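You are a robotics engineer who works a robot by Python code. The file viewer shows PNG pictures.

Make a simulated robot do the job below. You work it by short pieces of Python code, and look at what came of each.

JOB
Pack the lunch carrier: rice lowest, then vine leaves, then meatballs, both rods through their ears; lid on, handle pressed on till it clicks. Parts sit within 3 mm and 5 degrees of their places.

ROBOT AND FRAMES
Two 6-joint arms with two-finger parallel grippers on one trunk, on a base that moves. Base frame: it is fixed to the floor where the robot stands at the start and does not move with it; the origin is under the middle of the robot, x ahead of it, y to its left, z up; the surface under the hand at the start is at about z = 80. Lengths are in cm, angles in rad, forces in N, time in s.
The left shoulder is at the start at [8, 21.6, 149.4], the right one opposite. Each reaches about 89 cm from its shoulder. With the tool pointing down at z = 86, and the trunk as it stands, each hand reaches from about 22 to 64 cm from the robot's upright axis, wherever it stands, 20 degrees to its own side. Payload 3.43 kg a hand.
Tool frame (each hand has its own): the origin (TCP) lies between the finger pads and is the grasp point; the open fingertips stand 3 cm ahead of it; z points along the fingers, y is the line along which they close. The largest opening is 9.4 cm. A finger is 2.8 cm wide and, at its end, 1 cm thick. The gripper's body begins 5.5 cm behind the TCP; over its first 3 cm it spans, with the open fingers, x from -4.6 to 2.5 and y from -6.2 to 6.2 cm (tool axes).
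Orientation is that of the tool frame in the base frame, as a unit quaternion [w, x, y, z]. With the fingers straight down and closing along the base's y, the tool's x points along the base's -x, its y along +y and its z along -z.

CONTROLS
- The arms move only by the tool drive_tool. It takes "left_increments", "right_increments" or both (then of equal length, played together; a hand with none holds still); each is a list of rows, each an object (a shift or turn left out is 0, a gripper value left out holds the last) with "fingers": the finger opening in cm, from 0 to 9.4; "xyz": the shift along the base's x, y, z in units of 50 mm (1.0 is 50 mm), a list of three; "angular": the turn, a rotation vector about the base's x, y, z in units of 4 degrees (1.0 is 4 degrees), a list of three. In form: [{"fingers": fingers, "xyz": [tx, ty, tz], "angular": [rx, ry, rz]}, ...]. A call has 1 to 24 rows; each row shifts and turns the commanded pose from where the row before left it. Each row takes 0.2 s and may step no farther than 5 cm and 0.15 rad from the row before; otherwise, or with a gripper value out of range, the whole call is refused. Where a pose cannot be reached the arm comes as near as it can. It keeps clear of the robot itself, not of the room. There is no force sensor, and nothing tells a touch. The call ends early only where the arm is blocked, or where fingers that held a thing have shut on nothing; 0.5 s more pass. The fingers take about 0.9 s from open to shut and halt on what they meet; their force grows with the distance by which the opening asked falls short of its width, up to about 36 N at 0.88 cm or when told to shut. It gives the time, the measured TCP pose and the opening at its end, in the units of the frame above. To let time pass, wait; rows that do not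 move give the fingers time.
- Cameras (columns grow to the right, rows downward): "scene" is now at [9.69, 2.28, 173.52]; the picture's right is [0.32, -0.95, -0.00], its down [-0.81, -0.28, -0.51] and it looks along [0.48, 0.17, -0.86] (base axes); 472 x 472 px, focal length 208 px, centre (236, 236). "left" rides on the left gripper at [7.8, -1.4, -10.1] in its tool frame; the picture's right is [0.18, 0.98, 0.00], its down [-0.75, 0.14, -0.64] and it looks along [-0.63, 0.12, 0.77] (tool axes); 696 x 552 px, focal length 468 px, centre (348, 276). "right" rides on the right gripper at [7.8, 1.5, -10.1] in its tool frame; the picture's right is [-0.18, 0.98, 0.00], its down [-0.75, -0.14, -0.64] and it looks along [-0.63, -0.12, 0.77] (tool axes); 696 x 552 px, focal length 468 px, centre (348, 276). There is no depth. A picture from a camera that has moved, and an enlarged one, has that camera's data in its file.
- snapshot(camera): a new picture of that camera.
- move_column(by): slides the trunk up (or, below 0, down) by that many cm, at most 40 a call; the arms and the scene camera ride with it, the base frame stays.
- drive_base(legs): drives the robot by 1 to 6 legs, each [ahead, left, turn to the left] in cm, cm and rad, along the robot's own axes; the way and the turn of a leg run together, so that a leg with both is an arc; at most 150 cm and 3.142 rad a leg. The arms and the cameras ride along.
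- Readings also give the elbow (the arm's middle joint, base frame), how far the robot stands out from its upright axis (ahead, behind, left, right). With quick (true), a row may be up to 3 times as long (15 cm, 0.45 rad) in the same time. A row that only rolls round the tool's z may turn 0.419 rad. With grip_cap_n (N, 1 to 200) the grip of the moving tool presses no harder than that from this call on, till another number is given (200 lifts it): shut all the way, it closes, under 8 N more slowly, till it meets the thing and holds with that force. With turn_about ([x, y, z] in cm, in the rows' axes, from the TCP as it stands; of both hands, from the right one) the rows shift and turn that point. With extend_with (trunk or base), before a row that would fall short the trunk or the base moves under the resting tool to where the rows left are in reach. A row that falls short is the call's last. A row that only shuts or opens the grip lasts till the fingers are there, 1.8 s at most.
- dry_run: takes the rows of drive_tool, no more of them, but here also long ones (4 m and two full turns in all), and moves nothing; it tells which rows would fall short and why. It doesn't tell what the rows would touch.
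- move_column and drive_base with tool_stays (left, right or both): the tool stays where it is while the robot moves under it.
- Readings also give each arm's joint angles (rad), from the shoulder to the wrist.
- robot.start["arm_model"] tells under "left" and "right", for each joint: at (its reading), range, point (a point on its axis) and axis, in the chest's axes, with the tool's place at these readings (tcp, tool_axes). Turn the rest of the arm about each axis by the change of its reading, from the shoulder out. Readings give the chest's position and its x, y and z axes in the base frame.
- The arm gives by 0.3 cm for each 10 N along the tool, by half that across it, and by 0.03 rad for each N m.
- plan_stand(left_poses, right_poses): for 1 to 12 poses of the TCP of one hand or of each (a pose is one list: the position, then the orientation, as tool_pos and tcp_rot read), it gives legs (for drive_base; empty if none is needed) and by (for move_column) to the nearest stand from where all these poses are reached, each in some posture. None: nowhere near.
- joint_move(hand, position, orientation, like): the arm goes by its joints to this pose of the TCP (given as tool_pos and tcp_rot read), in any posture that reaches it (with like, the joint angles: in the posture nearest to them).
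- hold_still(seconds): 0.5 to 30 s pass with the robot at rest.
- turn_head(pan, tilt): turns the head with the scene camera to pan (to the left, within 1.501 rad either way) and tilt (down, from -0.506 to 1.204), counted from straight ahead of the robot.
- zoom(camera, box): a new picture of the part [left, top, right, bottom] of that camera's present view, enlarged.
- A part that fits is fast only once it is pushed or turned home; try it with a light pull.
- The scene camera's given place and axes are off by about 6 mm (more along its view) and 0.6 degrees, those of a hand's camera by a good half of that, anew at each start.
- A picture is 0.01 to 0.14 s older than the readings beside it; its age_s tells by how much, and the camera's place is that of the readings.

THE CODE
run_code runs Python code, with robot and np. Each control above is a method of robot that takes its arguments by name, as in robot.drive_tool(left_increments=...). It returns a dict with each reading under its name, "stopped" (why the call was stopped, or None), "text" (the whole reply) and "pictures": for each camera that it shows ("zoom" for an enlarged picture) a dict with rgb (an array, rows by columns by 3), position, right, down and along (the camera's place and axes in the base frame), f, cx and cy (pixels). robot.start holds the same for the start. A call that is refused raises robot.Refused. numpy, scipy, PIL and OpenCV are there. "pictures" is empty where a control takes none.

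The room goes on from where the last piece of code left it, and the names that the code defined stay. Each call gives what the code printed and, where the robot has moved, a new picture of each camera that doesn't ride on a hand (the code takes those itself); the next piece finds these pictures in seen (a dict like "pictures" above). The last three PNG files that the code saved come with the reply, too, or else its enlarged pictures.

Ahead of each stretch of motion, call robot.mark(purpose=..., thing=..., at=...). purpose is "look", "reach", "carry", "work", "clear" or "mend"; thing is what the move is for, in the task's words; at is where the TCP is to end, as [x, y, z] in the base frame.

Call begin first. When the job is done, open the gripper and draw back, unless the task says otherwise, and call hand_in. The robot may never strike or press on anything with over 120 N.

Request:
begin()

```text
The code runs in /workdir/runs/start0.
t: 0.0
left_tool_pos: [46.58, 42.07, 104.5]
left_tcp_rot: [0.0, 0.0, 1.0, 0.0]
left_width: 9.41
left_joint angles: [0.489, 0.265, 0.0, 1.73, 0.0, -1.993, -0.489]
left_elbow: [19.79, 27.79, 115.42]
right_tool_pos: [55.06, -42.41, 104.46]
right_tcp_rot: [0.001, -0.001, 1.0, -0.001]
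right_width: 9.41
right_joint angles: [0.414, 0.478, 0.0, 1.398, 0.0, -1.876, -0.414]
right_elbow: [26.15, -29.83, 118.9]
trunk travel left (down, up): [-82.5, 1.5]
robot x, y, heading: [0.07, -0.19, 0.003]
stands out: [60.1, 33.2, 48.2, 48.5]
chest position: [-0.01, 0.04, 149.37]
chest axes: [[1.0, 0.0, -0.0002], [0.0, 1.0, 0.0], [0.0002, 0.0, 1.0]]
head pan, tilt: [0.33, 1.037]
at 0 s; pictures: scene
```

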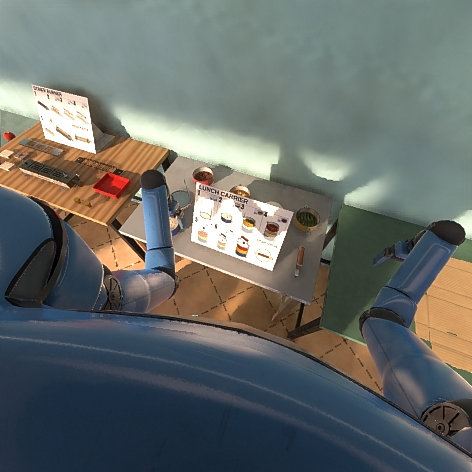

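```python
from PIL import Image
def save(p,name):
    Image.fromarray(p['rgb']).save(name)
r=robot.zoom(camera='scene',box=[150,140,340,330]); p=r['pictures']['zoom']; print(p['rgb'].shape); save(p,'z1.png')
r=robot.zoom(camera='scene',box=[185,175,295,285]); p=r['pictures']['zoom']; save(p,'z2.png')
r=robot.snapshot(camera='left'); save(r['pictures']['left'],'l.png')
print(robot.start.keys()); print(robot.start['arm_model'])
```

```text
(472, 472, 3)
dict_keys(['stopped', 'text', 't', 'left_tool_pos', 'left_tcp_rot', 'left_width', 'left_joint angles', 'left_elbow', 'right_tool_pos', 'right_tcp_rot', 'right_width', 'right_joint angles', 'right_elbow', 'trunk travel left (down, up)', 'robot x, y, heading', 'stands out', 'chest position', 'chest axes', 'head pan, tilt', 'pictures', 'arm_model'])
{'left': {'at': [0.48904, 0.26442, 0.0, 1.72892, 0.0, -1.99334, -0.48904], 'range': [[-1.8675, 1.8675], [-1.15192, 2.16421], [0.0, 0.0], [0.03491, 2.56563], [-2.86234, 2.86234], [-2.00713, 2.00713], [-3.00197, 3.00197]], 'point': [[7.96, 21.56, 10.21], [7.96, 21.56, 0.02], [10.48, 22.9, -10.47], [19.49, 27.69, -33.99], [29.01, 32.76, -33.2], [46.39, 42.01, -24.34], [46.4, 42.01, -31.34]], 'axis': [[-0.0002, 0.0, 1.0], [0.4698, -0.8828, 0.0001], [0.0, 0.0, 0.0], [0.4698, -0.8828, 0.0001], [-0.805, -0.4285, -0.4103], [0.4698, -0.8827, 0.0001], [-0.0003, -0.0001, 1.0]], 'slides': [False, False, False, False, False, False, False], 'tcp': [46.4, 42.02, -44.84], 'tool_axes': [[-1.0, -0.0001, -0.0003], [-0.0001, 1.0, 0.0001], [0.0003, 0.0001, -1.0]]}, 'right': {'at': [0.41452, 0.47909, 0.0, 1.39749, -0.00017, -1.8764, -0.41452], 'range': [[-1.8675, 1.8675], [-1.15192, 2.16421], [0.0, 0.0], [0.03491, 2.56563], [-2.86234, 2.86234], [-2.00713, 2.00713], [-3.00197, 3.00197]], 'point': [[7.96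, -21.56, 10.21], [7.96, -21.56, 0.02], [12.55, -23.58, -9.63], [26.27, -29.61, -30.43], [36.16, -33.96, -30.9], [55.01, -42.26, -24.4], [55.01, -42.26, -31.4]], 'axis': [[0.0002, 0.0, -1.0], [-0.4027, -0.9153, -0.0001], [0.0, 0.0, 0.0], [-0.4027, -0.9153, -0.0001], [0.8728, -0.384, 0.3012], [-0.4027, -0.9153, 0.0], [0.0003, -0.0001, -1.0]], 'slides': [False, False, False, False, False, False, False], 'tcp': [55.01, -42.26, -44.9], 'tool_axes': [[-1.0, 0.0, -0.0003], [0.0, 1.0, -0.0001], [0.0003, -0.0001, -1.0]]}}
at 0 s; pictures: z1.png, z2.png, l.png
```

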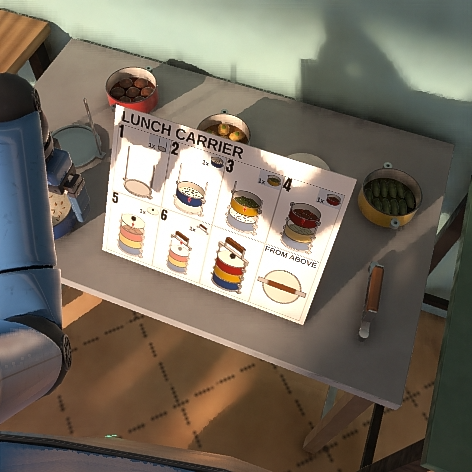

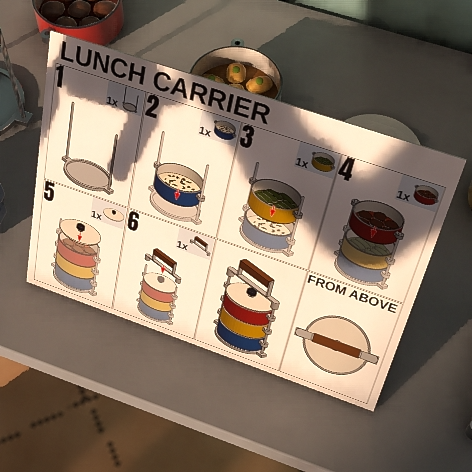

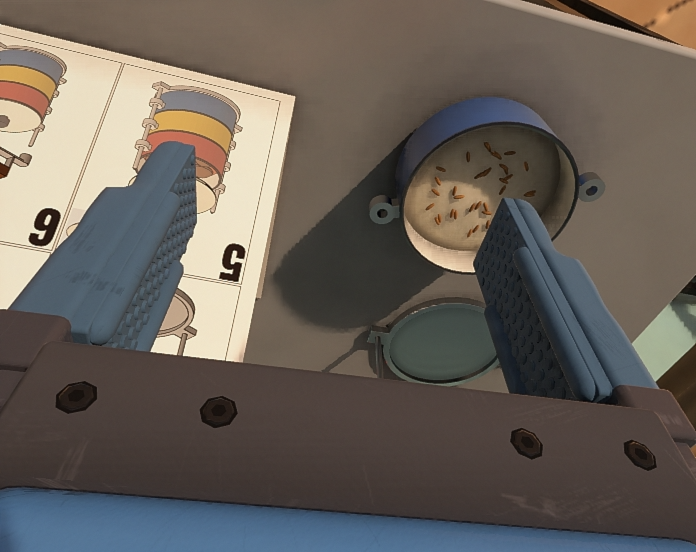

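```python
S0=robot.start['pictures']['scene']
print({k:v for k,v in S0.items() if k!='rgb'})
def zm(box,name,cam='scene',up=2):
    r=robot.zoom(camera=cam,box=box); p=r['pictures']['zoom']
    im=Image.fromarray(p['rgb']); im=im.resize((im.width*up,im.height*up),Image.LANCZOS); im.save(name); return p
pA=zm([150,160,230,240],'a.png')
pB=zm([260,190,340,270],'b.png')
pC=zm([205,215,285,295],'c.png')
print({k:v for k,v in pA.items() if k!='rgb'})
```

```text
{'position': array([  9.69,   2.28, 173.52]), 'right': array([ 3.247e-01, -9.458e-01, -1.000e-04]), 'down': array([-0.8141, -0.2795, -0.509 ]), 'along': array([ 0.4814,  0.1653, -0.8608]), 'f': 207.6, 'cx': 236.0, 'cy': 236.0, 'age_s': 0.084}
{'position': array([  9.69,   2.28, 173.52]), 'right': array([ 3.247e-01, -9.458e-01, -1.000e-04]), 'down': array([-0.8141, -0.2795, -0.509 ]), 'along': array([ 0.4814,  0.1653, -0.8608]), 'f': 1224.8, 'cx': 507.4, 'cy': 448.4, 'age_s': 0.084}
at 0 s; pictures: a.png, b.png, c.png
```

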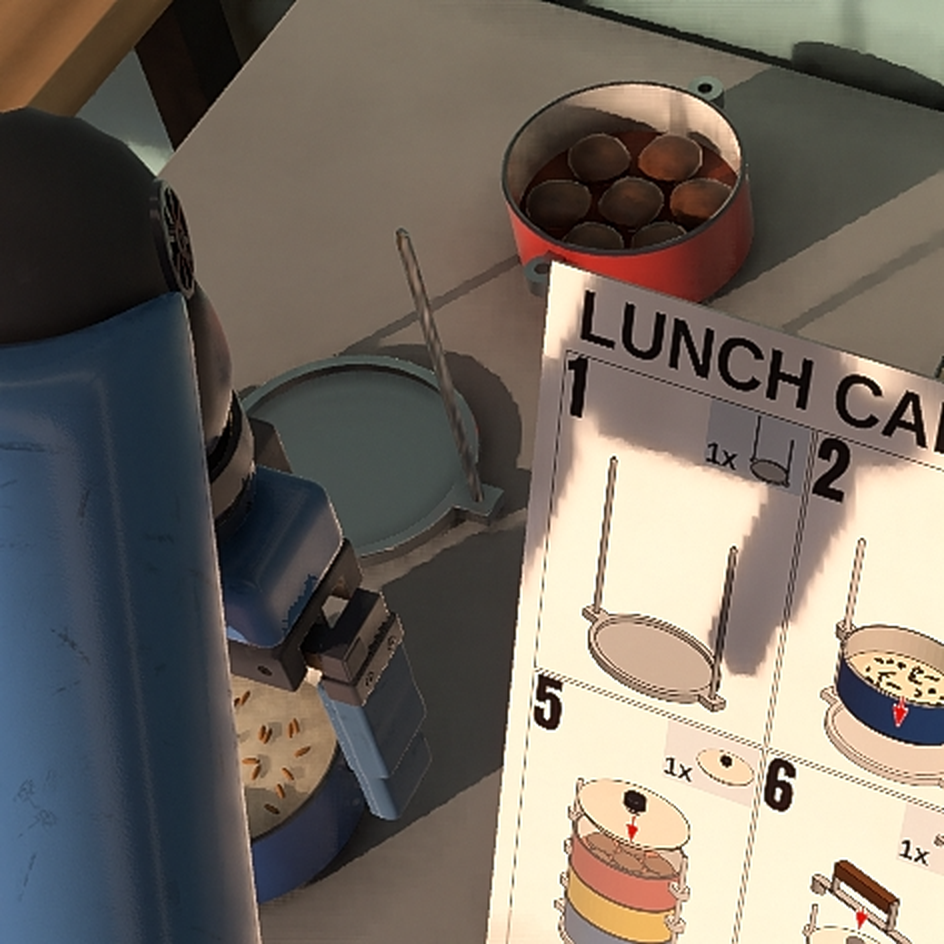

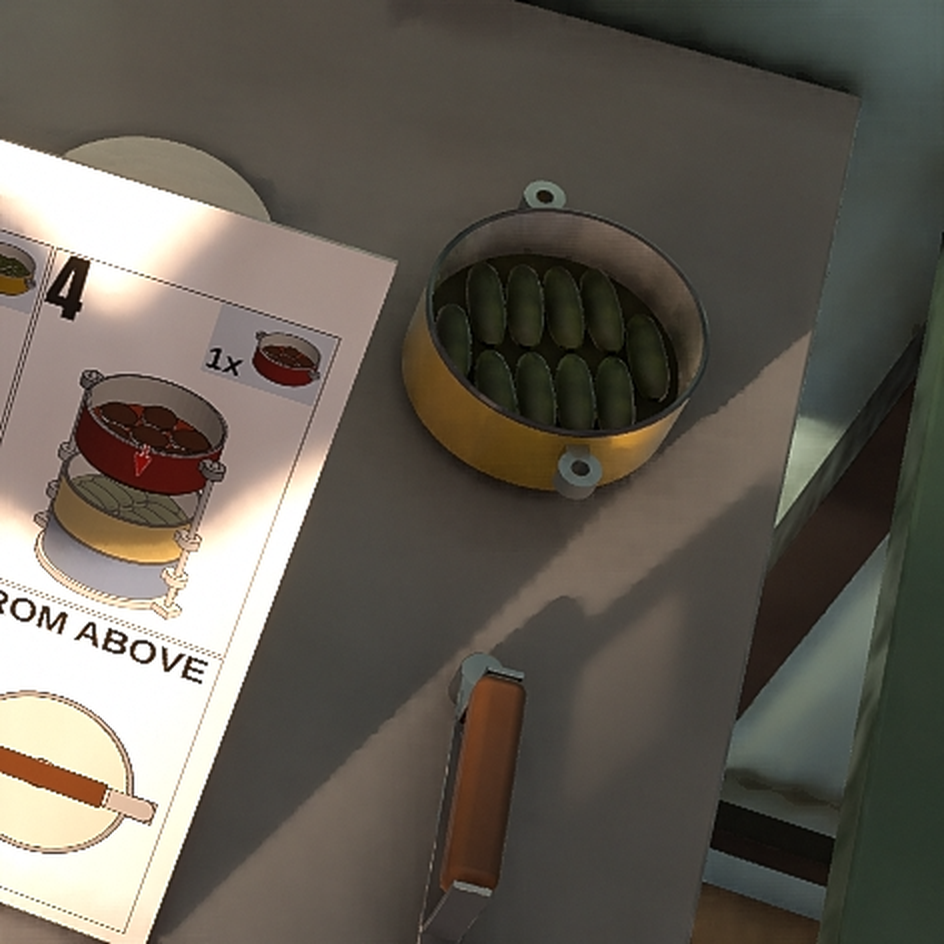

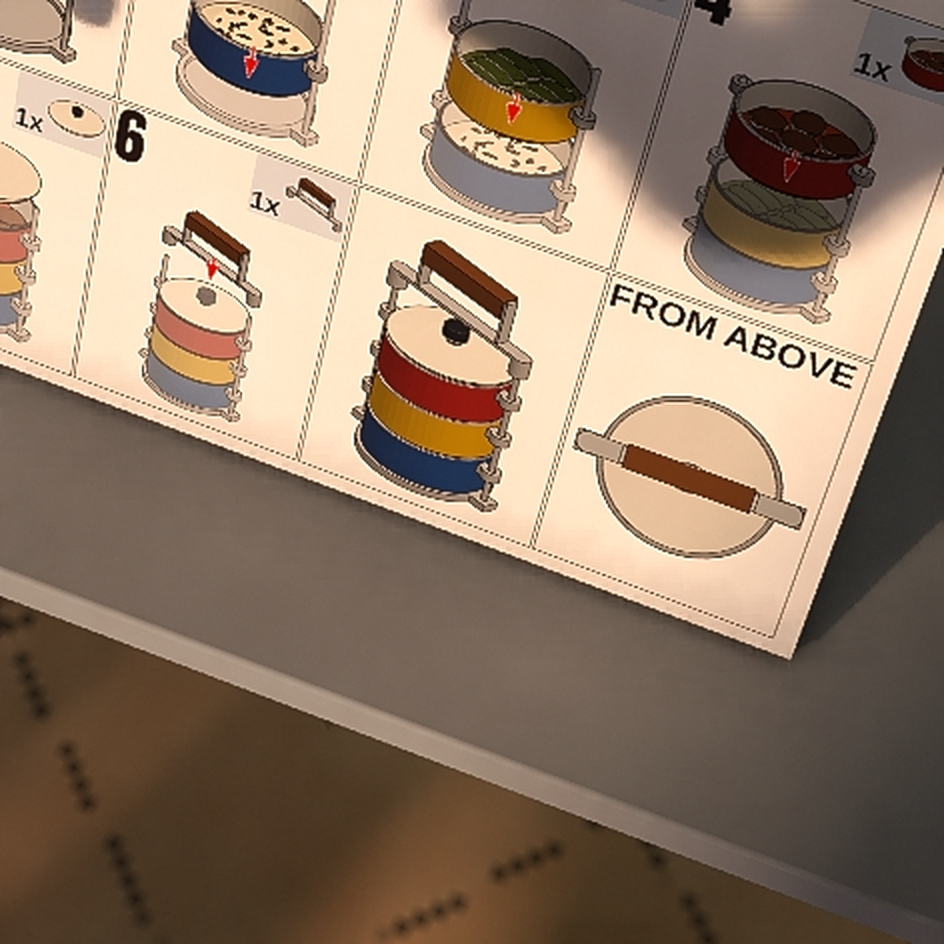

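```python
np.set_printoptions(precision=2,suppress=True)
def ray(p,u,v):
    d=np.array(p['along'])+np.array(p['right'])*(u-p['cx'])/p['f']+np.array(p['down'])*(v-p['cy'])/p['f']
    return np.array(p['position'],float),d/np.linalg.norm(d)
def atz(p,u,v,z):
    o,d=ray(p,u,v); return o+d*(z-o[2])/d[2]
def proj(p,X):
    X=np.asarray(X,float)-np.array(p['position']); w=X@np.array(p['along'])
    return np.stack([p['cx']+p['f']*(X@np.array(p['right']))/w,p['cy']+p['f']*(X@np.array(p['down']))/w],-1)
def tri(obs):
    A=np.zeros((3,3));b=np.zeros(3)
    for p,u,v in obs:
        o,d=ray(p,u,v);M=np.eye(3)-np.outer(d,d);A+=M;b+=M@o
    X=np.linalg.solve(A,b)
    return X,[np.round(proj(p,X)-[u,v],1) for p,u,v in obs]
L0=robot.snapshot(camera='left')['pictures']['left']
print({k:v for k,v in L0.items() if k!='rgb'})
print('rod foot',tri([(pA,479/2,500/2),(L0,378,340)]))
for z in (80,81): print(atz(pA,479/2,500/2,z),atz(L0,378,340,z))
print('rice ears',[atz(L0,u,v,85) for u,v in [(382,212),(593,190)]])
print('meat ears',[atz(pA,u/2,v/2,85) for u,v in [(706,88),(541,268)]])
print('vine ears',[atz(pB,u/2,v/2,85) for u,v in [(544,196),(580,467)]])
print('handle',[atz(pB,u/2,v/2,85) for u,v in [(500,680),(470,890)]])
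print('lid',atz(pB,140/2,137/2,81))
print('card bottom',atz(pC,792/2,658/2,80),atz(S0,191,240,80),atz(L0,294,96,80))
print('table corners',atz(S0,310,304,80),atz(S0,332,198,80),atz(S0,179,156,80),atz(S0,119,230,80))
print('card top', [(atz(pA,553/2,263/2,z),atz(pB,397/2,261/2,z)) for z in (95,100,105,110)])
print('rod top', [atz(pA,403/2,232/2,z) for z in (95,98,100,102,105)])
pD=zm([275,235,335,295],'a.png')
pE=zm([215,165,295,245],'b.png')
R0=robot.snapshot(camera='right')['pictures']['right'];save(R0,'c.png')
```

```text
{'position': array([ 38.78,  40.56, 114.54]), 'right': array([-0.18,  0.98,  0.  ]), 'down': array([0.75, 0.14, 0.64]), 'along': array([ 0.63,  0.12, -0.77]), 'f': 467.8, 'cx': 348.0, 'cy': 276.0, 'age_s': 0.099}
rod foot (array([71.7 , 49.88, 83.99]), [array([2.4, 4.1]), array([2.5, 3.7])])
[74.84 52.44 80.  ] [75.46 50.7  80.  ]
[74.15 51.9  81.  ] [74.4  50.41 81.  ]
rice ears [array([56.53, 46.42, 85.  ]), array([52.  , 60.81, 85.  ])]
meat ears [array([100.32,  50.43,  85.  ]), array([85.78, 53.2 , 85.  ])]
vine ears [array([ 88.95, -10.57,  85.  ]), array([ 74.74, -14.41,  85.  ])]
handle [array([ 63.4 , -12.92,  85.  ]), array([ 53.89, -13.39,  85.  ])]
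lid [89.8   8.02 81.  ]
card bottom [49.39 -2.27 80.  ] [52.16 41.48 80.  ] [51.08 38.86 80.  ]
table corners [ 39.77 -21.69  80.  ] [104.78 -24.63  80.  ] [109.03  77.24  80.  ] [45.28 80.37 80.  ]
card top [(array([77.63, 47.07, 95.  ]), array([74.8, -4.1, 95. ])), (array([ 73.3 ,  44.22, 100.  ]), array([ 70.65,  -3.69, 100.  ])), (array([ 68.98,  41.37, 105.  ]), array([ 66.5 ,  -3.29, 105.  ])), (array([ 64.65,  38.52, 110.  ]), array([ 62.36,  -2.88, 110.  ]))]
rod top [array([77.19, 54.15, 95.  ]), array([74.61, 52.17, 98.  ]), array([ 72.89,  50.85, 100.  ]), array([ 71.18,  49.53, 102.  ]), array([ 68.6 ,  47.54, 105.  ])]
at 0 s; pictures: a.png, b.png, c.png
```

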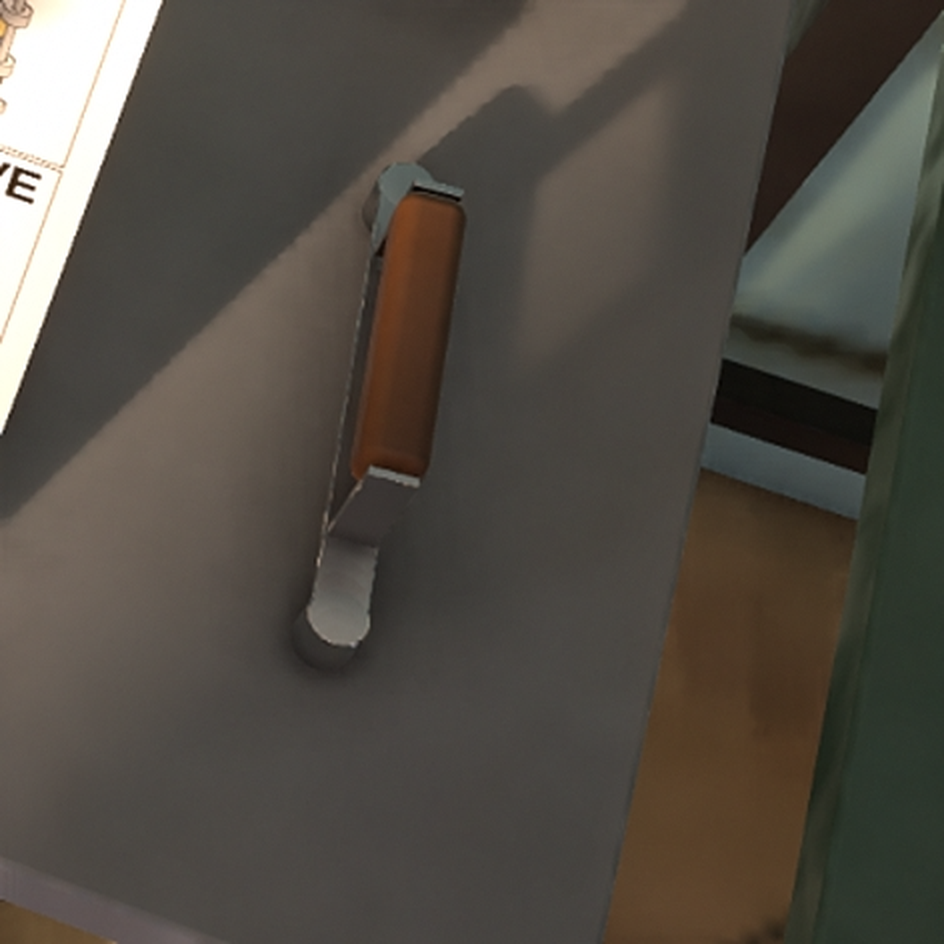

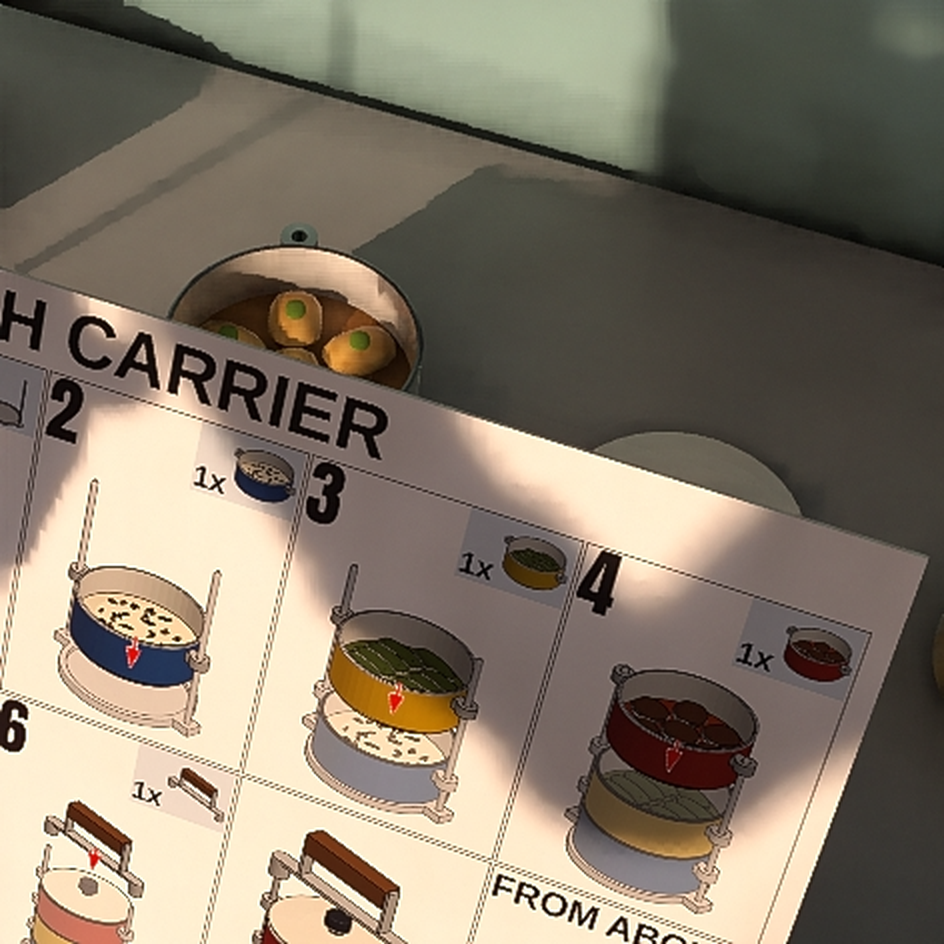

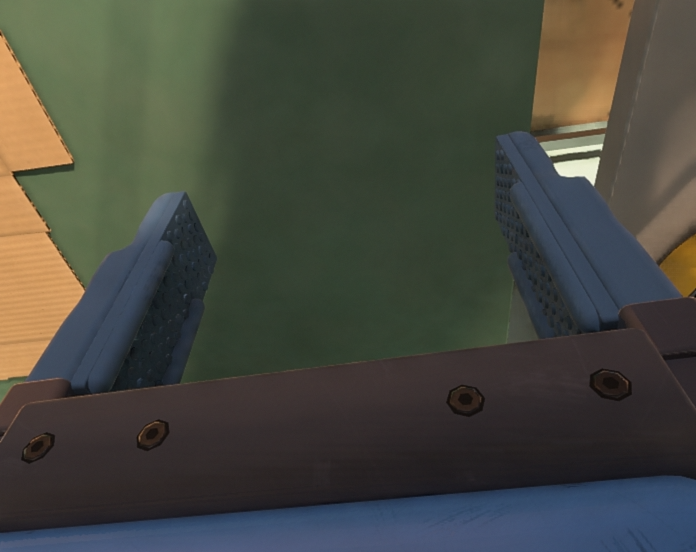

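```python
from scipy.spatial.transform import Rotation as Rot
R_DOWN=np.diag([-1.,1,-1])
def Rpsi(psi): return Rot.from_euler('z',psi,degrees=True).as_matrix()@R_DOWN
def quat(R):
    x,y,z,w=Rot.from_matrix(R).as_quat(); return [w,x,y,z]
def q2R(q): return Rot.from_quat([q[1],q[2],q[3],q[0]]).as_matrix()
print([list(L0[k]) for k in ('position','right','down','along')])
def ps(poses,hand='right'):
    try:
        r=robot.plan_stand(**{hand+'_poses':[list(map(float,p[:3]))+list(map(float,quat(Rpsi(p[3])))) for p in poses]}); print(r['text'])
    except robot.Refused as e: print('ref',e)
ps([(92,46,87,-11)])
ps([(100,30,87,0)])
ps([(110,30,87,0)])
ps([(120,30,87,0)])
ps([(84,7,85,0)])
ps([(92,46,87,-11),(79,59,88,-80),(79,59,104,-80),(60,55,87,-73),(80,-7,87,15),(84,7,85,0),(58,-13,87,0)])
Lr=zm([350,70,630,292],'a.png','left',1)
Lf=zm([340,270,520,413],'b.png','left',1)
pW=zm([0,70,200,270],'c.png')
```

```text
[[np.float64(38.78), np.float64(40.56), np.float64(114.54)], [np.float64(-0.1825), np.float64(0.9832), np.float64(0.0005)], [np.float64(0.7546), np.float64(0.1397), np.float64(0.6412)], [np.float64(0.6303), np.float64(0.1174), np.float64(-0.7674)]]
legs: [[22.5, 30.0, 0.0], [0.0, 0.0, 1.047]]
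by: -20.0
legs: [[22.5, 30.0, 0.0], [0.0, 0.0, 1.047]]
by: -20.0
legs: None
by: None
legs: None
by: None
legs: [[22.5, 15.0, 0.0], [0.0, 0.0, 0.262]]
by: -20.0
legs: None
by: None
at 0 s; pictures: scene, a.png, b.png, c.png
```

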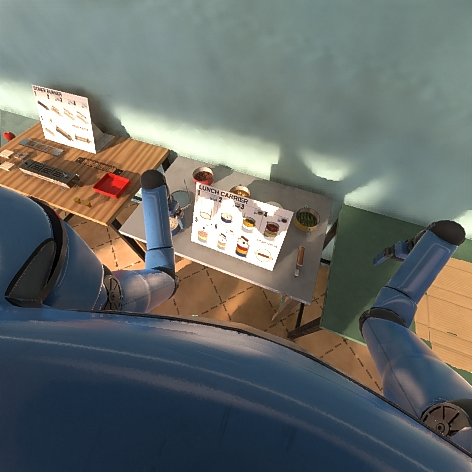

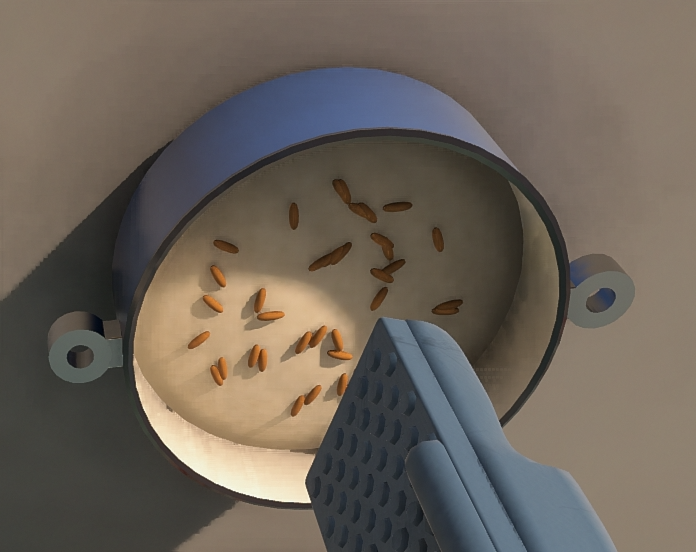

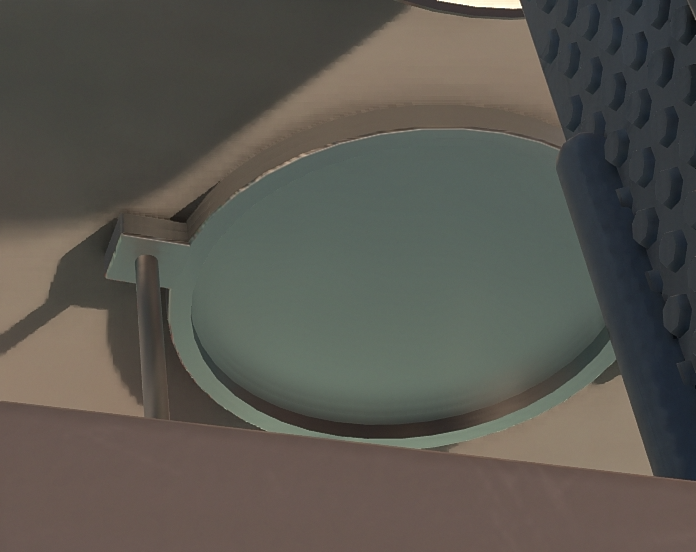

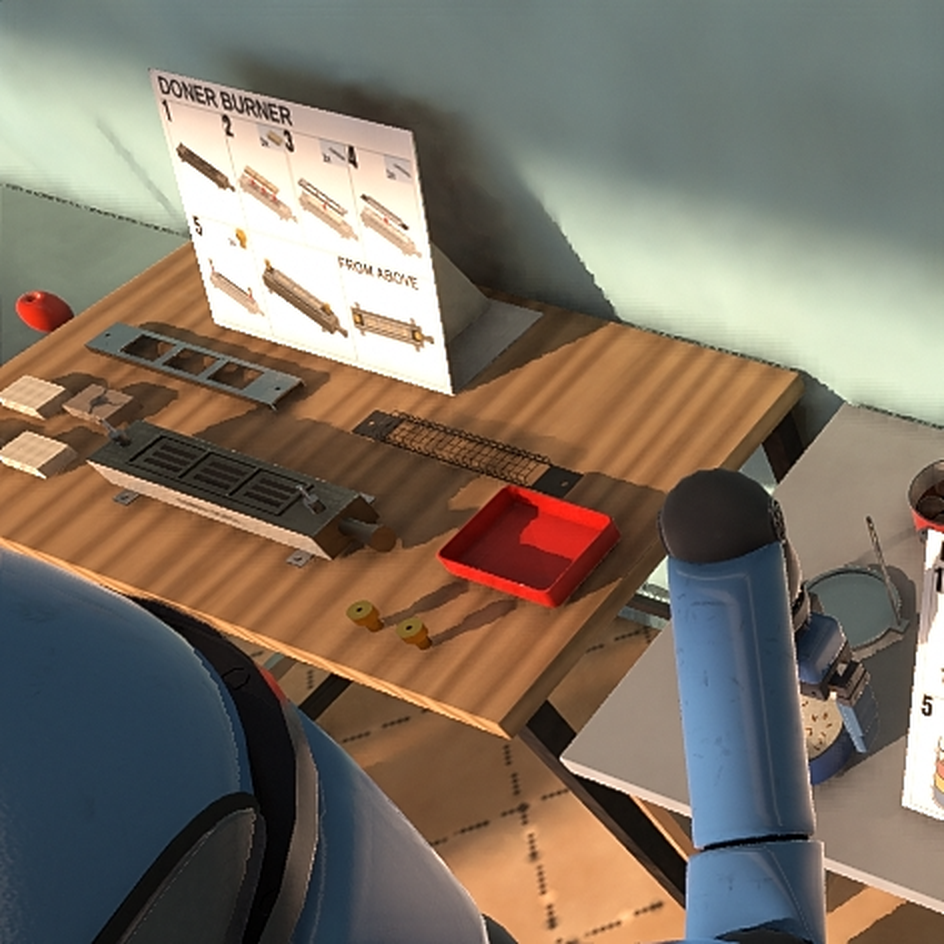

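```python
from scipy.optimize import least_squares
import cv2
def circ(p,pts,z):
    P=np.array([atz(p,u,v,z) for u,v in pts])[:,:2]
    s=least_squares(lambda c:np.linalg.norm(P-c[:2],axis=1)-c[2],[*P.mean(0),6]); return s.x,np.abs(s.fun).max()
rim=[(124,350),(150,262),(200,203),(280,150),(385,128),(480,147),(545,200),(570,280),(560,345),(520,413),(280,508),(200,482),(145,428)]
bot=[(115,250),(140,185),(200,120),(270,82),(350,67),(430,84),(480,120)]
for z in (84,85,86): print('rim',z,circ(Lr,rim,z))
for z in (79,80,81): print('bot',z,circ(Lr,bot,z))
for z in (84,85): print('ears',atz(Lr,80,356,z),atz(Lr,601,300,z))
food=[(140,385),(180,420),(240,445),(300,449),(523,240),(517,280),(495,330),(515,195)]
for z in (82,82.5,83,83.5): print('food',z,circ(Lr,food,z))
fo=[(170,310),(185,365),(230,412),(400,449),(500,428),(580,385),(230,200),(310,153),(440,128),(540,141)]
for z in (80.5,81,81.5): print('frame',z,circ(Lf,fo,z),atz(Lf,147,259,z))
fs=[(250,396),(300,364),(360,354),(420,366),(478,440),(440,518),(400,541),(360,554)]
print(circ(pA,[(u/2,v/2) for u,v in fs],81))
AM=robot.start['arm_model']
def fk(hand,q):
    m=AM[hand];T=np.eye(4);pts=[]
    for i in range(7):
        p=np.array(m['point'][i]);a=np.array(m['axis'][i])
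        pts.append(T[:3,:3]@p+T[:3,3])
        if np.linalg.norm(a)>0:
            R=Rot.from_rotvec(a/np.linalg.norm(a)*(q[i]-m['at'][i])).as_matrix();Ti=np.eye(4);Ti[:3,:3]=R;Ti[:3,3]=p-R@p;T=T@Ti
    return T[:3,:3]@np.array(m['tcp'])+T[:3,3],T[:3,:3]@np.array(m['tool_axes']).T,np.array(pts)
IDX=[0,1,3,4,5,6]
def ik(hand,pos,R,stand,q0=None):
    x,y,h,z=stand;Rc=Rot.from_euler('z',h,degrees=True).as_matrix();c=np.array([x,y,z])
    pl=Rc.T@(np.array(pos)-c);Rl=Rc.T@R;rg=np.array(AM[hand]['range'])[IDX]
    def full(v): q=np.zeros(7);q[IDX]=v;return q
    def f(v):
        p,Rr,_=fk(hand,full(v));return np.r_[p-pl,30*Rot.from_matrix(Rr@Rl.T).as_rotvec()]
    v0=np.array([0,.5,1.1,0,-1.6,0]) if q0 is None else np.array(q0)[IDX]
    s=least_squares(f,np.clip(v0,rg[:,0]+1e-3,rg[:,1]-1e-3),bounds=(rg[:,0],rg[:,1]))
    q=full(s.x);return q,np.linalg.norm(s.fun),fk(hand,q)[2]@Rc.T+c
def zrange(r):
    # TCP depth under shoulder for vertical tool
    lo=np.sqrt(max(67.7**2-r*r,0))+20.5
    sa=(r-30.35)/36.4; hi=36.4*np.sqrt(1-sa*sa)-10.05+20.5
    return round(hi,1),round(lo,1)
for r in range(30,67,3): print(r,zrange(r))
```

```text
rim 84 (array([55.27, 54.43,  6.65]), np.float64(0.06550523694062349))
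rim 85 (array([54.73, 53.98,  6.43]), np.float64(0.06336033723172552))
rim 86 (array([54.19, 53.52,  6.21]), np.float64(0.061215437526058736))
bot 79 (array([55.44, 54.57,  6.73]), np.float64(0.01749342402086551))
bot 80 (array([54.97, 54.18,  6.54]), np.float64(0.01700120611647904))
bot 81 (array([54.5 , 53.78,  6.35]), np.float64(0.016508988216702214))
ears [57.23 46.66 84.  ] [52.51 61.44 84.  ]
ears [56.63 46.46 85.  ] [52.06 60.75 85.  ]
food 82 (array([54.7 , 53.74,  6.28]), np.float64(0.03658795987048169))
food 82.5 (array([54.45, 53.53,  6.19]), np.float64(0.03602576012201464))
food 83 (array([54.21, 53.33,  6.09]), np.float64(0.03546356034662068))
food 83.5 (array([53.96, 53.13,  5.99]), np.float64(0.03490136058572002))
frame 80.5 (array([74.89, 58.07,  6.73]), np.float64(0.05601864182087812)) [74.49 50.45 80.5 ]
frame 81 (array([74.36, 57.82,  6.63]), np.float64(0.05519580631514476)) [73.97 50.3  81.  ]
frame 81.5 (array([73.83, 57.56,  6.53]), np.float64(0.05437297084333892)) [73.44 50.16 81.5 ]
(array([74.71, 59.4 ,  6.5 ]), np.float64(0.10112091650934829))
30 (np.float64(46.8), np.float64(81.2))
33 (np.float64(46.8), np.float64(79.6))
36 (np.float64(46.4), np.float64(77.8))
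39 (np.float64(45.8), np.float64(75.8))
42 (np.float64(44.9), np.float64(73.6))
45 (np.float64(43.8), np.float64(71.1))
48 (np.float64(42.3), np.float64(68.2))
51 (np.float64(40.4), np.float64(65.0))
54 (np.float64(38.1), np.float64(61.3))
57 (np.float64(35.2), np.float64(57.0))
60 (np.float64(31.6), np.float64(51.9))
63 (np.float64(26.5), np.float64(45.3))
66 (np.float64(17.8), np.float64(35.6))
at 0 s; pictures: none, as the robot has not moved
```

```python
def segd(a,b,c,d):
    t=np.linspace(0,1,120)[:,None];P=a+(b-a)*t;Q=c+(d-c)*t
    return np.linalg.norm(P[:,None]-Q[None],axis=2).min()
def az(a): return np.array([np.cos(np.radians(a)),np.sin(np.radians(a)),0.])
FC=np.array([74.4,58.2,0]);rods=[FC+7.55*az(87)*s+[0,0,99] for s in(-1,1)]
for st in [(22,32,30,143),(22,36,30,143),(22,38,20,143),(22,40,35,143),(22,28,35,141),(22,34,45,143)]:
    Rc=Rot.from_euler('z',st[2],degrees=True).as_matrix();c=np.array([st[0],st[1],st[3]])
    head=c+Rc@[9.69,2.28,24.15];sh=c+Rc@[8,-21.6,0]
    rr={k:round(np.linalg.norm(np.array(v)-sh[:2]),1) for k,v in dict(far=(80.8,57.9),cen=(74.4,58.2),lid=(84,7),vR=(83.4,-18.6),vL=(80.2,-6.4),mR=(91.8,45.6),han=(58,-13),rice=(61,56.1)).items()}
    print(st,sh,rr)
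    for wall,psi in((-3,-93),(-3,87),(177,87)):
        g=FC+6.4*az(wall)+[0,0,101.5];R=Rpsi(psi)
        q,e,P=ik('right',g,R,st);cam=g+R@[7.8,1.5,-11]
        print('  ',wall,psi,round(e,2),q,[(round(segd(head,r,P[4],P[5]),1),round(segd(head,r,P[5],g+[0,0,6]),1),round(segd(head,r,cam,cam),1)) for r in rods])
```

```text
(22, 32, 30, 143) [ 39.73  17.29 143.  ] {'far': np.float64(57.8), 'cen': np.float64(53.6), 'lid': np.float64(45.5), 'vR': np.float64(56.5), 'vL': np.float64(46.9), 'mR': np.float64(59.3), 'han': np.float64(35.4), 'rice': np.float64(44.3)}
   -3 -93 0.0 [-0.25  0.7   0.    1.13 -0.   -1.83  2.4 ] [(np.float64(5.4), np.float64(12.8), np.float64(21.5)), (np.float64(13.3), np.float64(11.6), np.float64(14.2))]
   -3 87 0.0 [-0.25  0.7   0.    1.13 -0.   -1.83 -0.74] [(np.float64(5.4), np.float64(12.8), np.float64(11.5)), (np.float64(13.3), np.float64(11.6), np.float64(16.2))]
   177 87 0.0 [-0.45  0.46  0.    1.53 -0.   -2.   -0.55] [(np.float64(1.6), np.float64(9.3), np.float64(2.5)), (np.float64(5.1), np.float64(2.8), np.float64(9.2))]
(22, 36, 30, 143) [ 39.73  21.29 143.  ] {'far': np.float64(55.0), 'cen': np.float64(50.6), 'lid': np.float64(46.5), 'vR': np.float64(59.2), 'vL': np.float64(49.0), 'mR': np.float64(57.5), 'han': np.float64(38.9), 'rice': np.float64(40.8)}
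   -3 -93 0.0 [-0.2   0.61  0.    1.29 -0.   -1.9   2.35] [(np.float64(4.7), np.float64(12.8), np.float64(21.3)), (np.float64(13.3), np.float64(11.7), np.float64(14.2))]
   -3 87 0.0 [-0.2   0.61  0.    1.29 -0.   -1.9  -0.79] [(np.float64(4.7), np.float64(12.8), np.float64(11.5)), (np.float64(13.3), np.float64(11.7), np.float64(16.7))]
   177 87 1.02 [-0.4   0.37  0.    1.66 -0.   -2.01 -0.6 ] [(np.float64(1.8), np.float64(8.8), np.float64(1.9)), (np.float64(5.5), np.float64(3.4), np.float64(10.0))]
(22, 38, 20, 143) [ 36.91  20.44 143.  ] {'far': np.float64(57.7), 'cen': np.float64(53.2), 'lid': np.float64(49.0), 'vR': np.float64(60.7), 'vL': np.float64(50.9), 'mR': np.float64(60.4), 'han': np.float64(39.5), 'rice': np.float64(43.0)}
   -3 -93 0.0 [-0.36  0.69  0.    1.13 -0.   -1.83  2.33] [(np.float64(4.7), np.float64(12.7), np.float64(21.3)), (np.float64(13.1), np.float64(11.7), np.float64(14.1))]
   -3 87 0.0 [-0.36  0.69  0.    1.13 -0.   -1.83 -0.81] [(np.float64(4.7), np.float64(12.7), np.float64(11.4)), (np.float64(13.1), np.float64(11.7), np.float64(16.6))]
   177 87 0.07 [-0.54  0.44  0.    1.57 -0.   -2.01 -0.63] [(np.float64(1.9), np.float64(8.8), np.float64(1.7)), (np.float64(5.4), np.float64(3.4), np.float64(10.1))]
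(22, 40, 35, 143) [ 40.94  26.89 143.  ] {'far': np.float64(50.5), 'cen': np.float64(45.8), 'lid': np.float64(47.4), 'vR': np.float64(62.2), 'vL': np.float64(51.5), 'mR': np.float64(54.2), 'han': np.float64(43.4), 'rice': np.float64(35.4)}
   -3 -93 0.0 [-0.05  0.48  0.    1.51 -0.   -1.99  2.28] [(np.float64(3.8), np.float64(12.7), np.float64(21.1)), (np.float64(13.3), np.float64(11.9), np.float64(14.2))]
   -3 87 0.0 [-0.05  0.48  0.    1.51 -0.   -1.99 -0.86] [(np.float64(3.8), np.float64(12.7), np.float64(11.5)), (np.float64(13.3), np.float64(11.9), np.float64(17.2))]
   177 87 2.54 [-0.25  0.22  0.    1.85 -0.   -2.01 -0.66] [(np.float64(1.8), np.float64(8.3), np.float64(1.2)), (np.float64(6.0), np.float64(4.3), np.float64(11.1))]
(22, 28, 35, 141) [ 40.94  14.89 141.  ] {'far': np.float64(58.6), 'cen': np.float64(54.7), 'lid': np.float64(43.8), 'vR': np.float64(54.1), 'vL': np.float64(44.7), 'mR': np.float64(59.4), 'han': np.float64(32.7), 'rice': np.float64(45.8)}
   -3 -93 0.0 [-0.21  0.74  0.    1.12 -0.   -1.85  2.45] [(np.float64(5.7), np.float64(12.9), np.float64(21.7)), (np.float64(13.4), np.float64(11.5), np.float64(14.4))]
   -3 87 0.0 [-0.21  0.74  0.    1.12 -0.   -1.85 -0.7 ] [(np.float64(5.7), np.float64(12.9), np.float64(11.7)), (np.float64(13.4), np.float64(11.5), np.float64(16.0))]
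   177 87 0.46 [-0.4   0.52  0.    1.5  -0.   -2.01 -0.5 ] [(np.float64(1.5), np.float64(9.7), np.float64(3.3)), (np.float64(4.9), np.float64(2.3), np.float64(8.3))]
(22, 34, 45, 143) [ 42.93  24.38 143.  ] {'far': np.float64(50.6), 'cen': np.float64(46.2), 'lid': np.float64(44.6), 'vR': np.float64(59.0), 'vL': np.float64(48.3), 'mR': np.float64(53.3), 'han': np.float64(40.3), 'rice': np.float64(36.5)}
   -3 -93 0.0 [ 0.06  0.48  0.    1.51 -0.   -1.99  2.35] [(np.float64(4.3), np.float64(12.8), np.float64(21.4)), (np.float64(13.3), np.float64(11.8), np.float64(14.3))]
   -3 87 0.0 [ 0.06  0.48  0.    1.51 -0.   -1.99 -0.8 ] [(np.float64(4.3), np.float64(12.8), np.float64(11.7)), (np.float64(13.3), np.float64(11.8), np.float64(16.8))]
   177 87 2.36 [-0.15  0.24  0.    1.82 -0.   -2.01 -0.58] [(np.float64(1.7), np.float64(8.9), np.float64(2.0)), (np.float64(5.6), np.float64(3.5), np.float64(10.1))]
at 0 s; pictures: none, as the robot has not moved
```

```python
from scipy.interpolate import PchipInterpolator
ST=dict(robot.start)
def upd(r):
    global ST
    ST.update({k:v for k,v in r.items() if k not in('pictures',)})
    if r.get('stopped'): print('STOPPED',r['stopped'])
    return r
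def pose(h): return np.array(ST[h+'_tool_pos'],float),q2R(ST[h+'_tcp_rot'])
def psi_of(R): return np.degrees(np.arctan2(R[1,1],R[0,1]))-90
def show(h='right'):
    p,R=pose(h);print(h,p,'psi %.2f'%psi_of(R),'z axis',np.round(R[:,2]*57.3,2)[:2],'w',ST[h+'_width'],'q',ST[h+'_joint angles'],'chest',ST['chest position'],'base',ST['robot x, y, heading'])
def mkpath(p0,R0,wps,step=3.5,ast=0.13,n=None,w0=None):
    # wps: list of (pos,R or None,width or None); smooth path with eased speed
    P=[np.array(p0,float)];V=[np.zeros(3)];W=[w0];Rl=R0;Rs=[R0]
    for w in wps:
        P.append(np.array(w[0],float));Rn=Rl if w[1] is None else w[1];Rs.append(Rn);Rl=Rn
        W.append(w[2] if len(w)>2 and w[2] is not None else W[-1])
    P=np.array(P);dv=[Rot.from_matrix(Rs[i+1]@Rs[i].T).as_rotvec() for i in range(len(wps))]
    c=np.r_[0,np.cumsum([max(np.linalg.norm(P[i+1]-P[i])/step,np.linalg.norm(dv[i])/ast,1e-3) for i in range(len(wps))])]
    sp=PchipInterpolator(c,P)
    N=n or max(2,int(np.ceil(c[-1]))+1)
    while True:
        v=np.ones(N)
        if N>=4: v[0]=v[-1]=.45
        if N>=8: v[0]=v[-1]=.35;v[1]=v[-2]=.75
        s=np.r_[0,np.cumsum(v)]/v.sum()*c[-1];out=[]
        for x in s:
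            i=min(np.searchsorted(c,x,side='right')-1,len(wps)-1);t=(x-c[i])/(c[i+1]-c[i])
            out.append((sp(x),Rot.from_rotvec(dv[i]*t).as_matrix()@Rs[i],None if W[i] is None else W[i]+(W[i+1]-W[i])*t))
        ok=all(np.linalg.norm(b[0]-a[0])<min(4.9,step*1.25) and Rot.from_matrix(b[1]@a[1].T).magnitude()<0.147 for a,b in zip(out,out[1:]))
        if ok: return out
        if n: raise ValueError('too few rows')
        N+=1
def rows_of(path):
    rows=[]
    for a,b in zip(path,path[1:]):
        r={'xyz':[float(x) for x in (b[0]-a[0])/5],'angular':[float(x) for x in np.degrees(Rot.from_matrix(b[1]@a[1].T).as_rotvec())/4]}
        if b[2] is not None: r['fingers']=float(min(9.4,b[2]))
        rows.append(r)
    return rows
def Rz(a): return Rot.from_euler('z',a,degrees=True).as_matrix()
def Ry(a): return Rot.from_euler('y',a,degrees=True).as_matrix()
stand=(22,32,30);Rc=Rz(30);c0=np.array([22,32,0])
RLw=Rz(-28)@Ry(-44)@R_DOWN
camw=np.array([31,75,106+8]);tL=camw-RLw@[7.8,-1.4,-10.1]
print('look',RLw@[-.63,.12,.77],tL)
pL=Rc.T@(tL-c0);RL=Rc.T@RLw
pR=Rc.T@(np.array([61,56.1,103])-c0);RR=Rc.T@Rpsi(-72.3)
print(pL,pR)
pathR=mkpath(*pose('right'),[(pR,RR,3.0)],w0=9.4)
pathL=mkpath(*pose('left'),[(pL,RL)],n=len(pathR)-1)
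print(len(pathR))
print(ik('left',tL,RLw,(22,32,30,149.4),ST['left_joint angles']))
print(robot.dry_run(left_increments=rows_of(pathL),right_increments=rows_of(pathR))['text'])
```

```text
look [ 0.93 -0.36 -0.12] [ 42.81  70.31 112.15]
[ 37.17  22.77 112.15] [ 45.82   1.37 103.  ]
16
(array([ 0.55, -0.2 ,  0.  ,  2.33,  0.85, -1.96, -1.15]), np.float64(5.1899503524036756e-09), array([[ 18.11,  54.65, 159.61],
       [ 18.11,  54.65, 149.42],
       [ 17.11,  52.79, 138.76],
       [ 16.47,  51.61, 113.15],
       [ 21.51,  60.91, 115.42],
       [ 30.22,  76.98, 126.9 ],
       [ 34.52,  74.7 , 121.87]]))
every row is in reach
at 0 s; pictures: scene
```

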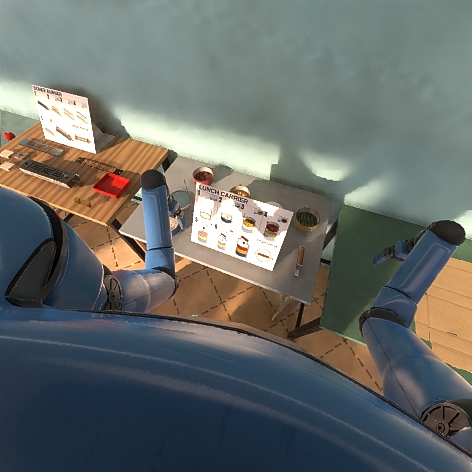

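```python
robot.mark(purpose='reach',thing='rice tin',at=[61,56.1,95])
r=upd(robot.drive_tool(left_increments=rows_of(pathL),right_increments=rows_of(pathR)))
print(r['text'])
show('left');show('right')
pF1=zm([140,165,220,245],'a.png')
L1=robot.snapshot(camera='left')['pictures']['left'];save(L1,'b.png')
R1=robot.snapshot(camera='right')['pictures']['right'];save(R1,'c.png')
```

```text
t: 3.8
left_tool_pos: [37.04, 22.72, 112.28]
left_tcp_rot: [0.327, 0.45, 0.811, -0.183]
left_width: 9.41
left_joint angles: [0.553, -0.197, 0.0, 2.334, 0.853, -1.967, -1.15]
left_elbow: [5.02, 19.44, 112.89]
right_tool_pos: [45.85, 1.52, 102.98]
right_tcp_rot: [-0.001, 0.78, 0.626, 0.001]
right_width: 2.92
right_joint angles: [-0.546, 0.272, 0.0, 1.667, 0.002, -1.939, 2.335]
right_elbow: [19.61, -14.79, 115.53]
left joints allow a turn about the tool's z of: [1.745, -4.014]
right joints allow a turn about the tool's z of: [0.524, -5.236]
trunk travel left (down, up): [-82.5, 1.5]
robot x, y, heading: [0.07, -0.19, 0.003]
stands out: [51.1, 33.2, 41.0, 31.2]
chest position: [-0.02, 0.04, 149.37]
chest axes: [[1.0, 0.0, -0.0002], [0.0, 1.0, 0.0], [0.0002, 0.0, 1.0]]
head pan, tilt: [0.33, 1.037]
left [ 37.04  22.72 112.28] psi -58.11 z axis [ 20.94 -33.85] w 9.41 q [0.553, -0.197, 0.0, 2.334, 0.853, -1.967, -1.15] chest [-0.02, 0.04, 149.37] base [0.07, -0.19, 0.003]
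right [ 45.85   1.52 102.98] psi -102.50 z axis [0.02 0.16] w 2.92 q [-0.546, 0.272, 0.0, 1.667, 0.002, -1.939, 2.335] chest [-0.02, 0.04, 149.37] base [0.07, -0.19, 0.003]
at 4 s; pictures: scene, a.png, b.png, c.png
```

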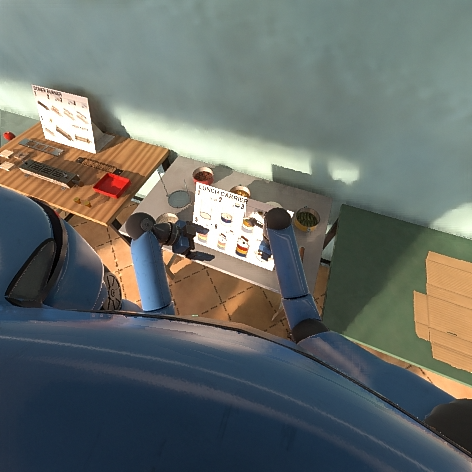

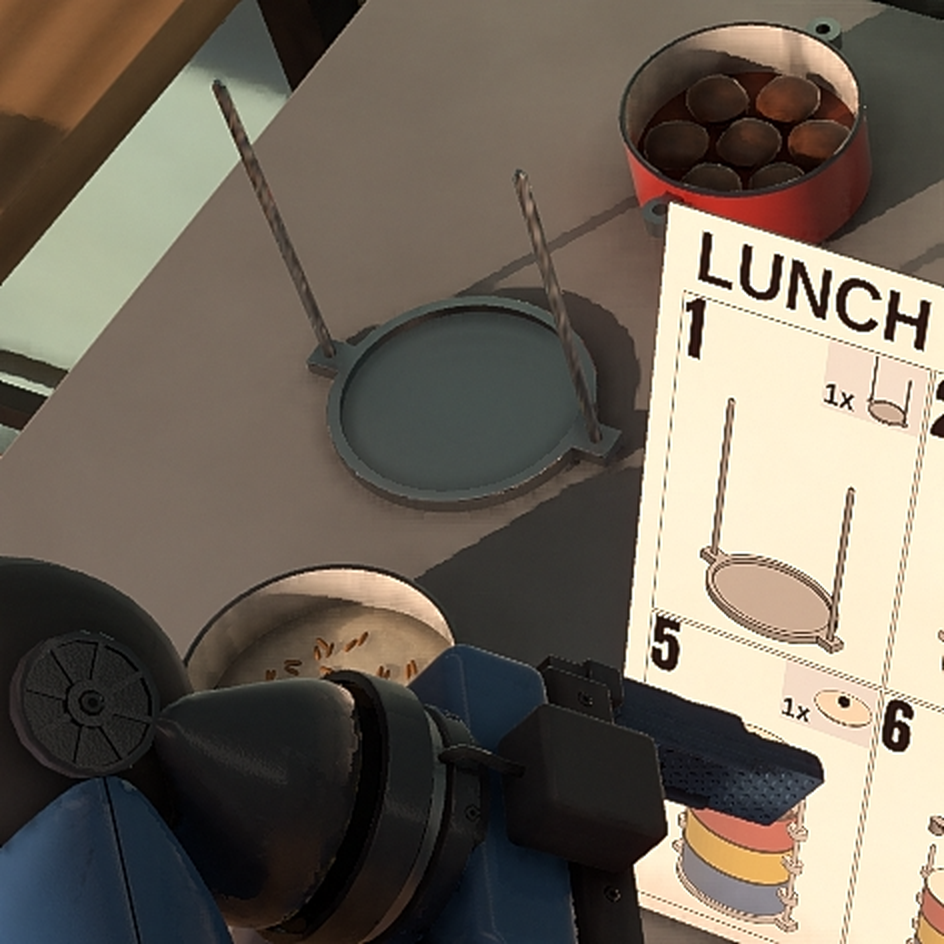

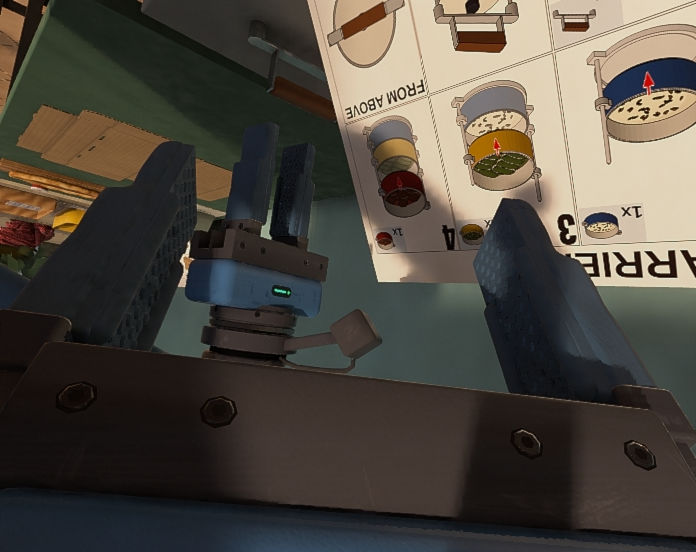

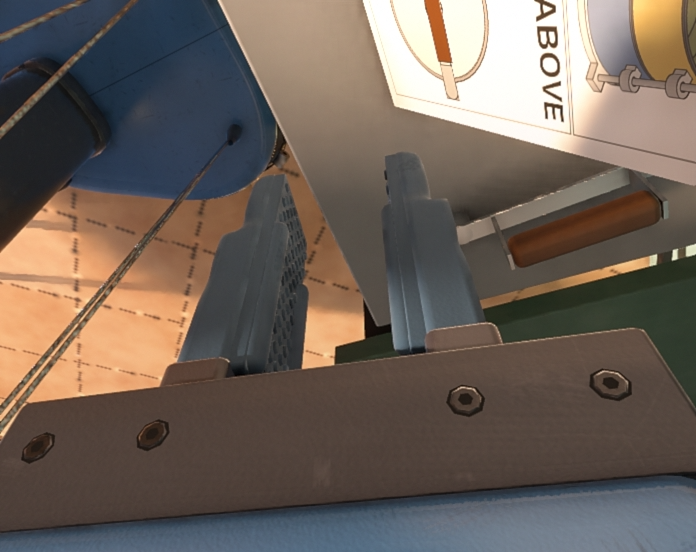

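```python
print('card BR',tri([(pC,792/2,658/2),(R1,393,106)]))
print('card TR',tri([(pB,397/2,261/2),(L1,378,282)]))
for z in (15,20,25):
    print(z,'anchor',atz(R1,235,130,z),'base edge',atz(R1,273,120,z),atz(R1,265,170,z),atz(R1,200,198,z),atz(R1,70,187,z),'col',atz(R1,105,120,z),atz(R1,55,60,z))
print('wheel',atz(R1,283,145,7))
print('table edge',atz(R1,218,0,80),atz(R1,377,326,80),atz(L0,483,0,80),atz(L0,695,50,80))
for y in (-20,-15,-10):
    for u,v in ((0,420),(0,135),(135,0),(0,37)):
        o,d=ray(R1,u,v); print((u,v),o+d*(y-o[1])/d[1],end=' ')
    print()
for z in (80,60): print([atz(R1,u,v,z) for u,v in ((0,420),(0,135),(135,0),(0,37),(100,300))])
print('rod feet',atz(pF1,333/2,356/2,81),atz(pF1,597/2,440/2,81))
for z in (97,98,99): print(atz(pF1,219/2,84/2,z),atz(pF1,520/2,173/2,z))
print('handle top corners',tri([(pD,393/2,477/2),(R1,511,262)]),tri([(pD,438/2,189/2),(R1,666,211)]))
S1=seen['scene']
print('left leg foot',atz(S1,172,283,0),atz(S1,165,262,0))
pG=zm([110,210,210,310],'a.png')
R1h=zm([440,140,696,343],'b.png','right',1)
```

```text
card BR (array([47.4 , -1.96, 84.5 ]), [array([-1.3,  0.5]), array([1.5, 1.2])])
card TR (array([ 62.62,  -3.21, 109.02]), [array([2.2, 7.5]), array([3.8, 3. ])])
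15 anchor [ 10.29 -19.03  15.  ] base edge [ 18.94 -20.33  15.  ] [ 11.53 -29.89  15.  ] [ -6.46 -30.19  15.  ] [-32.93 -15.64  15.  ] col [-14.07  -6.2   15.  ] [-14.69   7.18  15.  ]
20 anchor [ 12.26 -17.62  20.  ] base edge [ 20.47 -18.85  20.  ] [ 13.44 -27.92  20.  ] [ -3.64 -28.21  20.  ] [-28.75 -14.4   20.  ] col [-10.85  -5.44  20.  ] [-11.45   7.26  20.  ]
25 anchor [ 14.23 -16.2   25.  ] base edge [ 22.   -17.37  25.  ] [ 15.35 -25.95  25.  ] [ -0.81 -26.22  25.  ] [-24.58 -13.16  25.  ] col [-7.64 -4.68 25.  ] [-8.2   7.34 25.  ]
wheel [ 15.71 -29.     7.  ]
table edge [39.38  6.88 80.  ] [ 38.12 -23.85  80.  ] [42.77 50.17 80.  ] [42.96 65.55 80.  ]
(0, 420) [ -8.69 -20.    81.19] (0, 135) [-242.34  -20.   -217.42] (135, 0) [2212.41  -20.   5130.88] (0, 37) [397.84 -20.   600.72] 
(0, 420) [  1.35 -15.    86.73] (0, 135) [-191.62  -15.   -159.87] (135, 0) [1835.63  -15.   4257.  ] (0, 37) [337.07 -15.   515.79] 
(0, 420) [ 11.38 -10.    92.28] (0, 135) [-140.89  -10.   -102.32] (135, 0) [1458.85  -10.   3383.11] (0, 37) [276.31 -10.   430.85] 
[array([-10.84, -21.07,  80.  ]), array([19.81,  5.84, 80.  ]), array([34.68,  8.9 , 80.  ]), array([25.29, 10.65, 80.  ]), array([ 14.9 , -10.03,  80.  ])]
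[array([-47.02, -39.1 ,  60.  ]), array([ 2.18,  4.1 , 60.  ]), array([26.06,  9.01, 60.  ]), array([10.98, 11.83, 60.  ]), array([ -5.7 , -21.38,  60.  ])]
rod feet [74.83 66.64 81.  ] [74.21 51.94 81.  ]
[76.08 67.94 97.  ] [75.47 52.88 97.  ]
[75.21 67.08 98.  ] [74.61 52.22 98.  ]
[74.34 66.23 99.  ] [73.75 51.55 99.  ]
handle top corners (array([ 51.39, -12.49,  89.62]), [array([-3.2,  3.5]), array([4. , 1.5])]) (array([ 60.56, -12.19,  89.67]), [array([-2.6,  5.4]), array([6.9, 0.7])])
left leg foot [44.72 72.26  0.  ] [60.07 87.45  0.  ]
at 4 s; pictures: a.png, b.png
```

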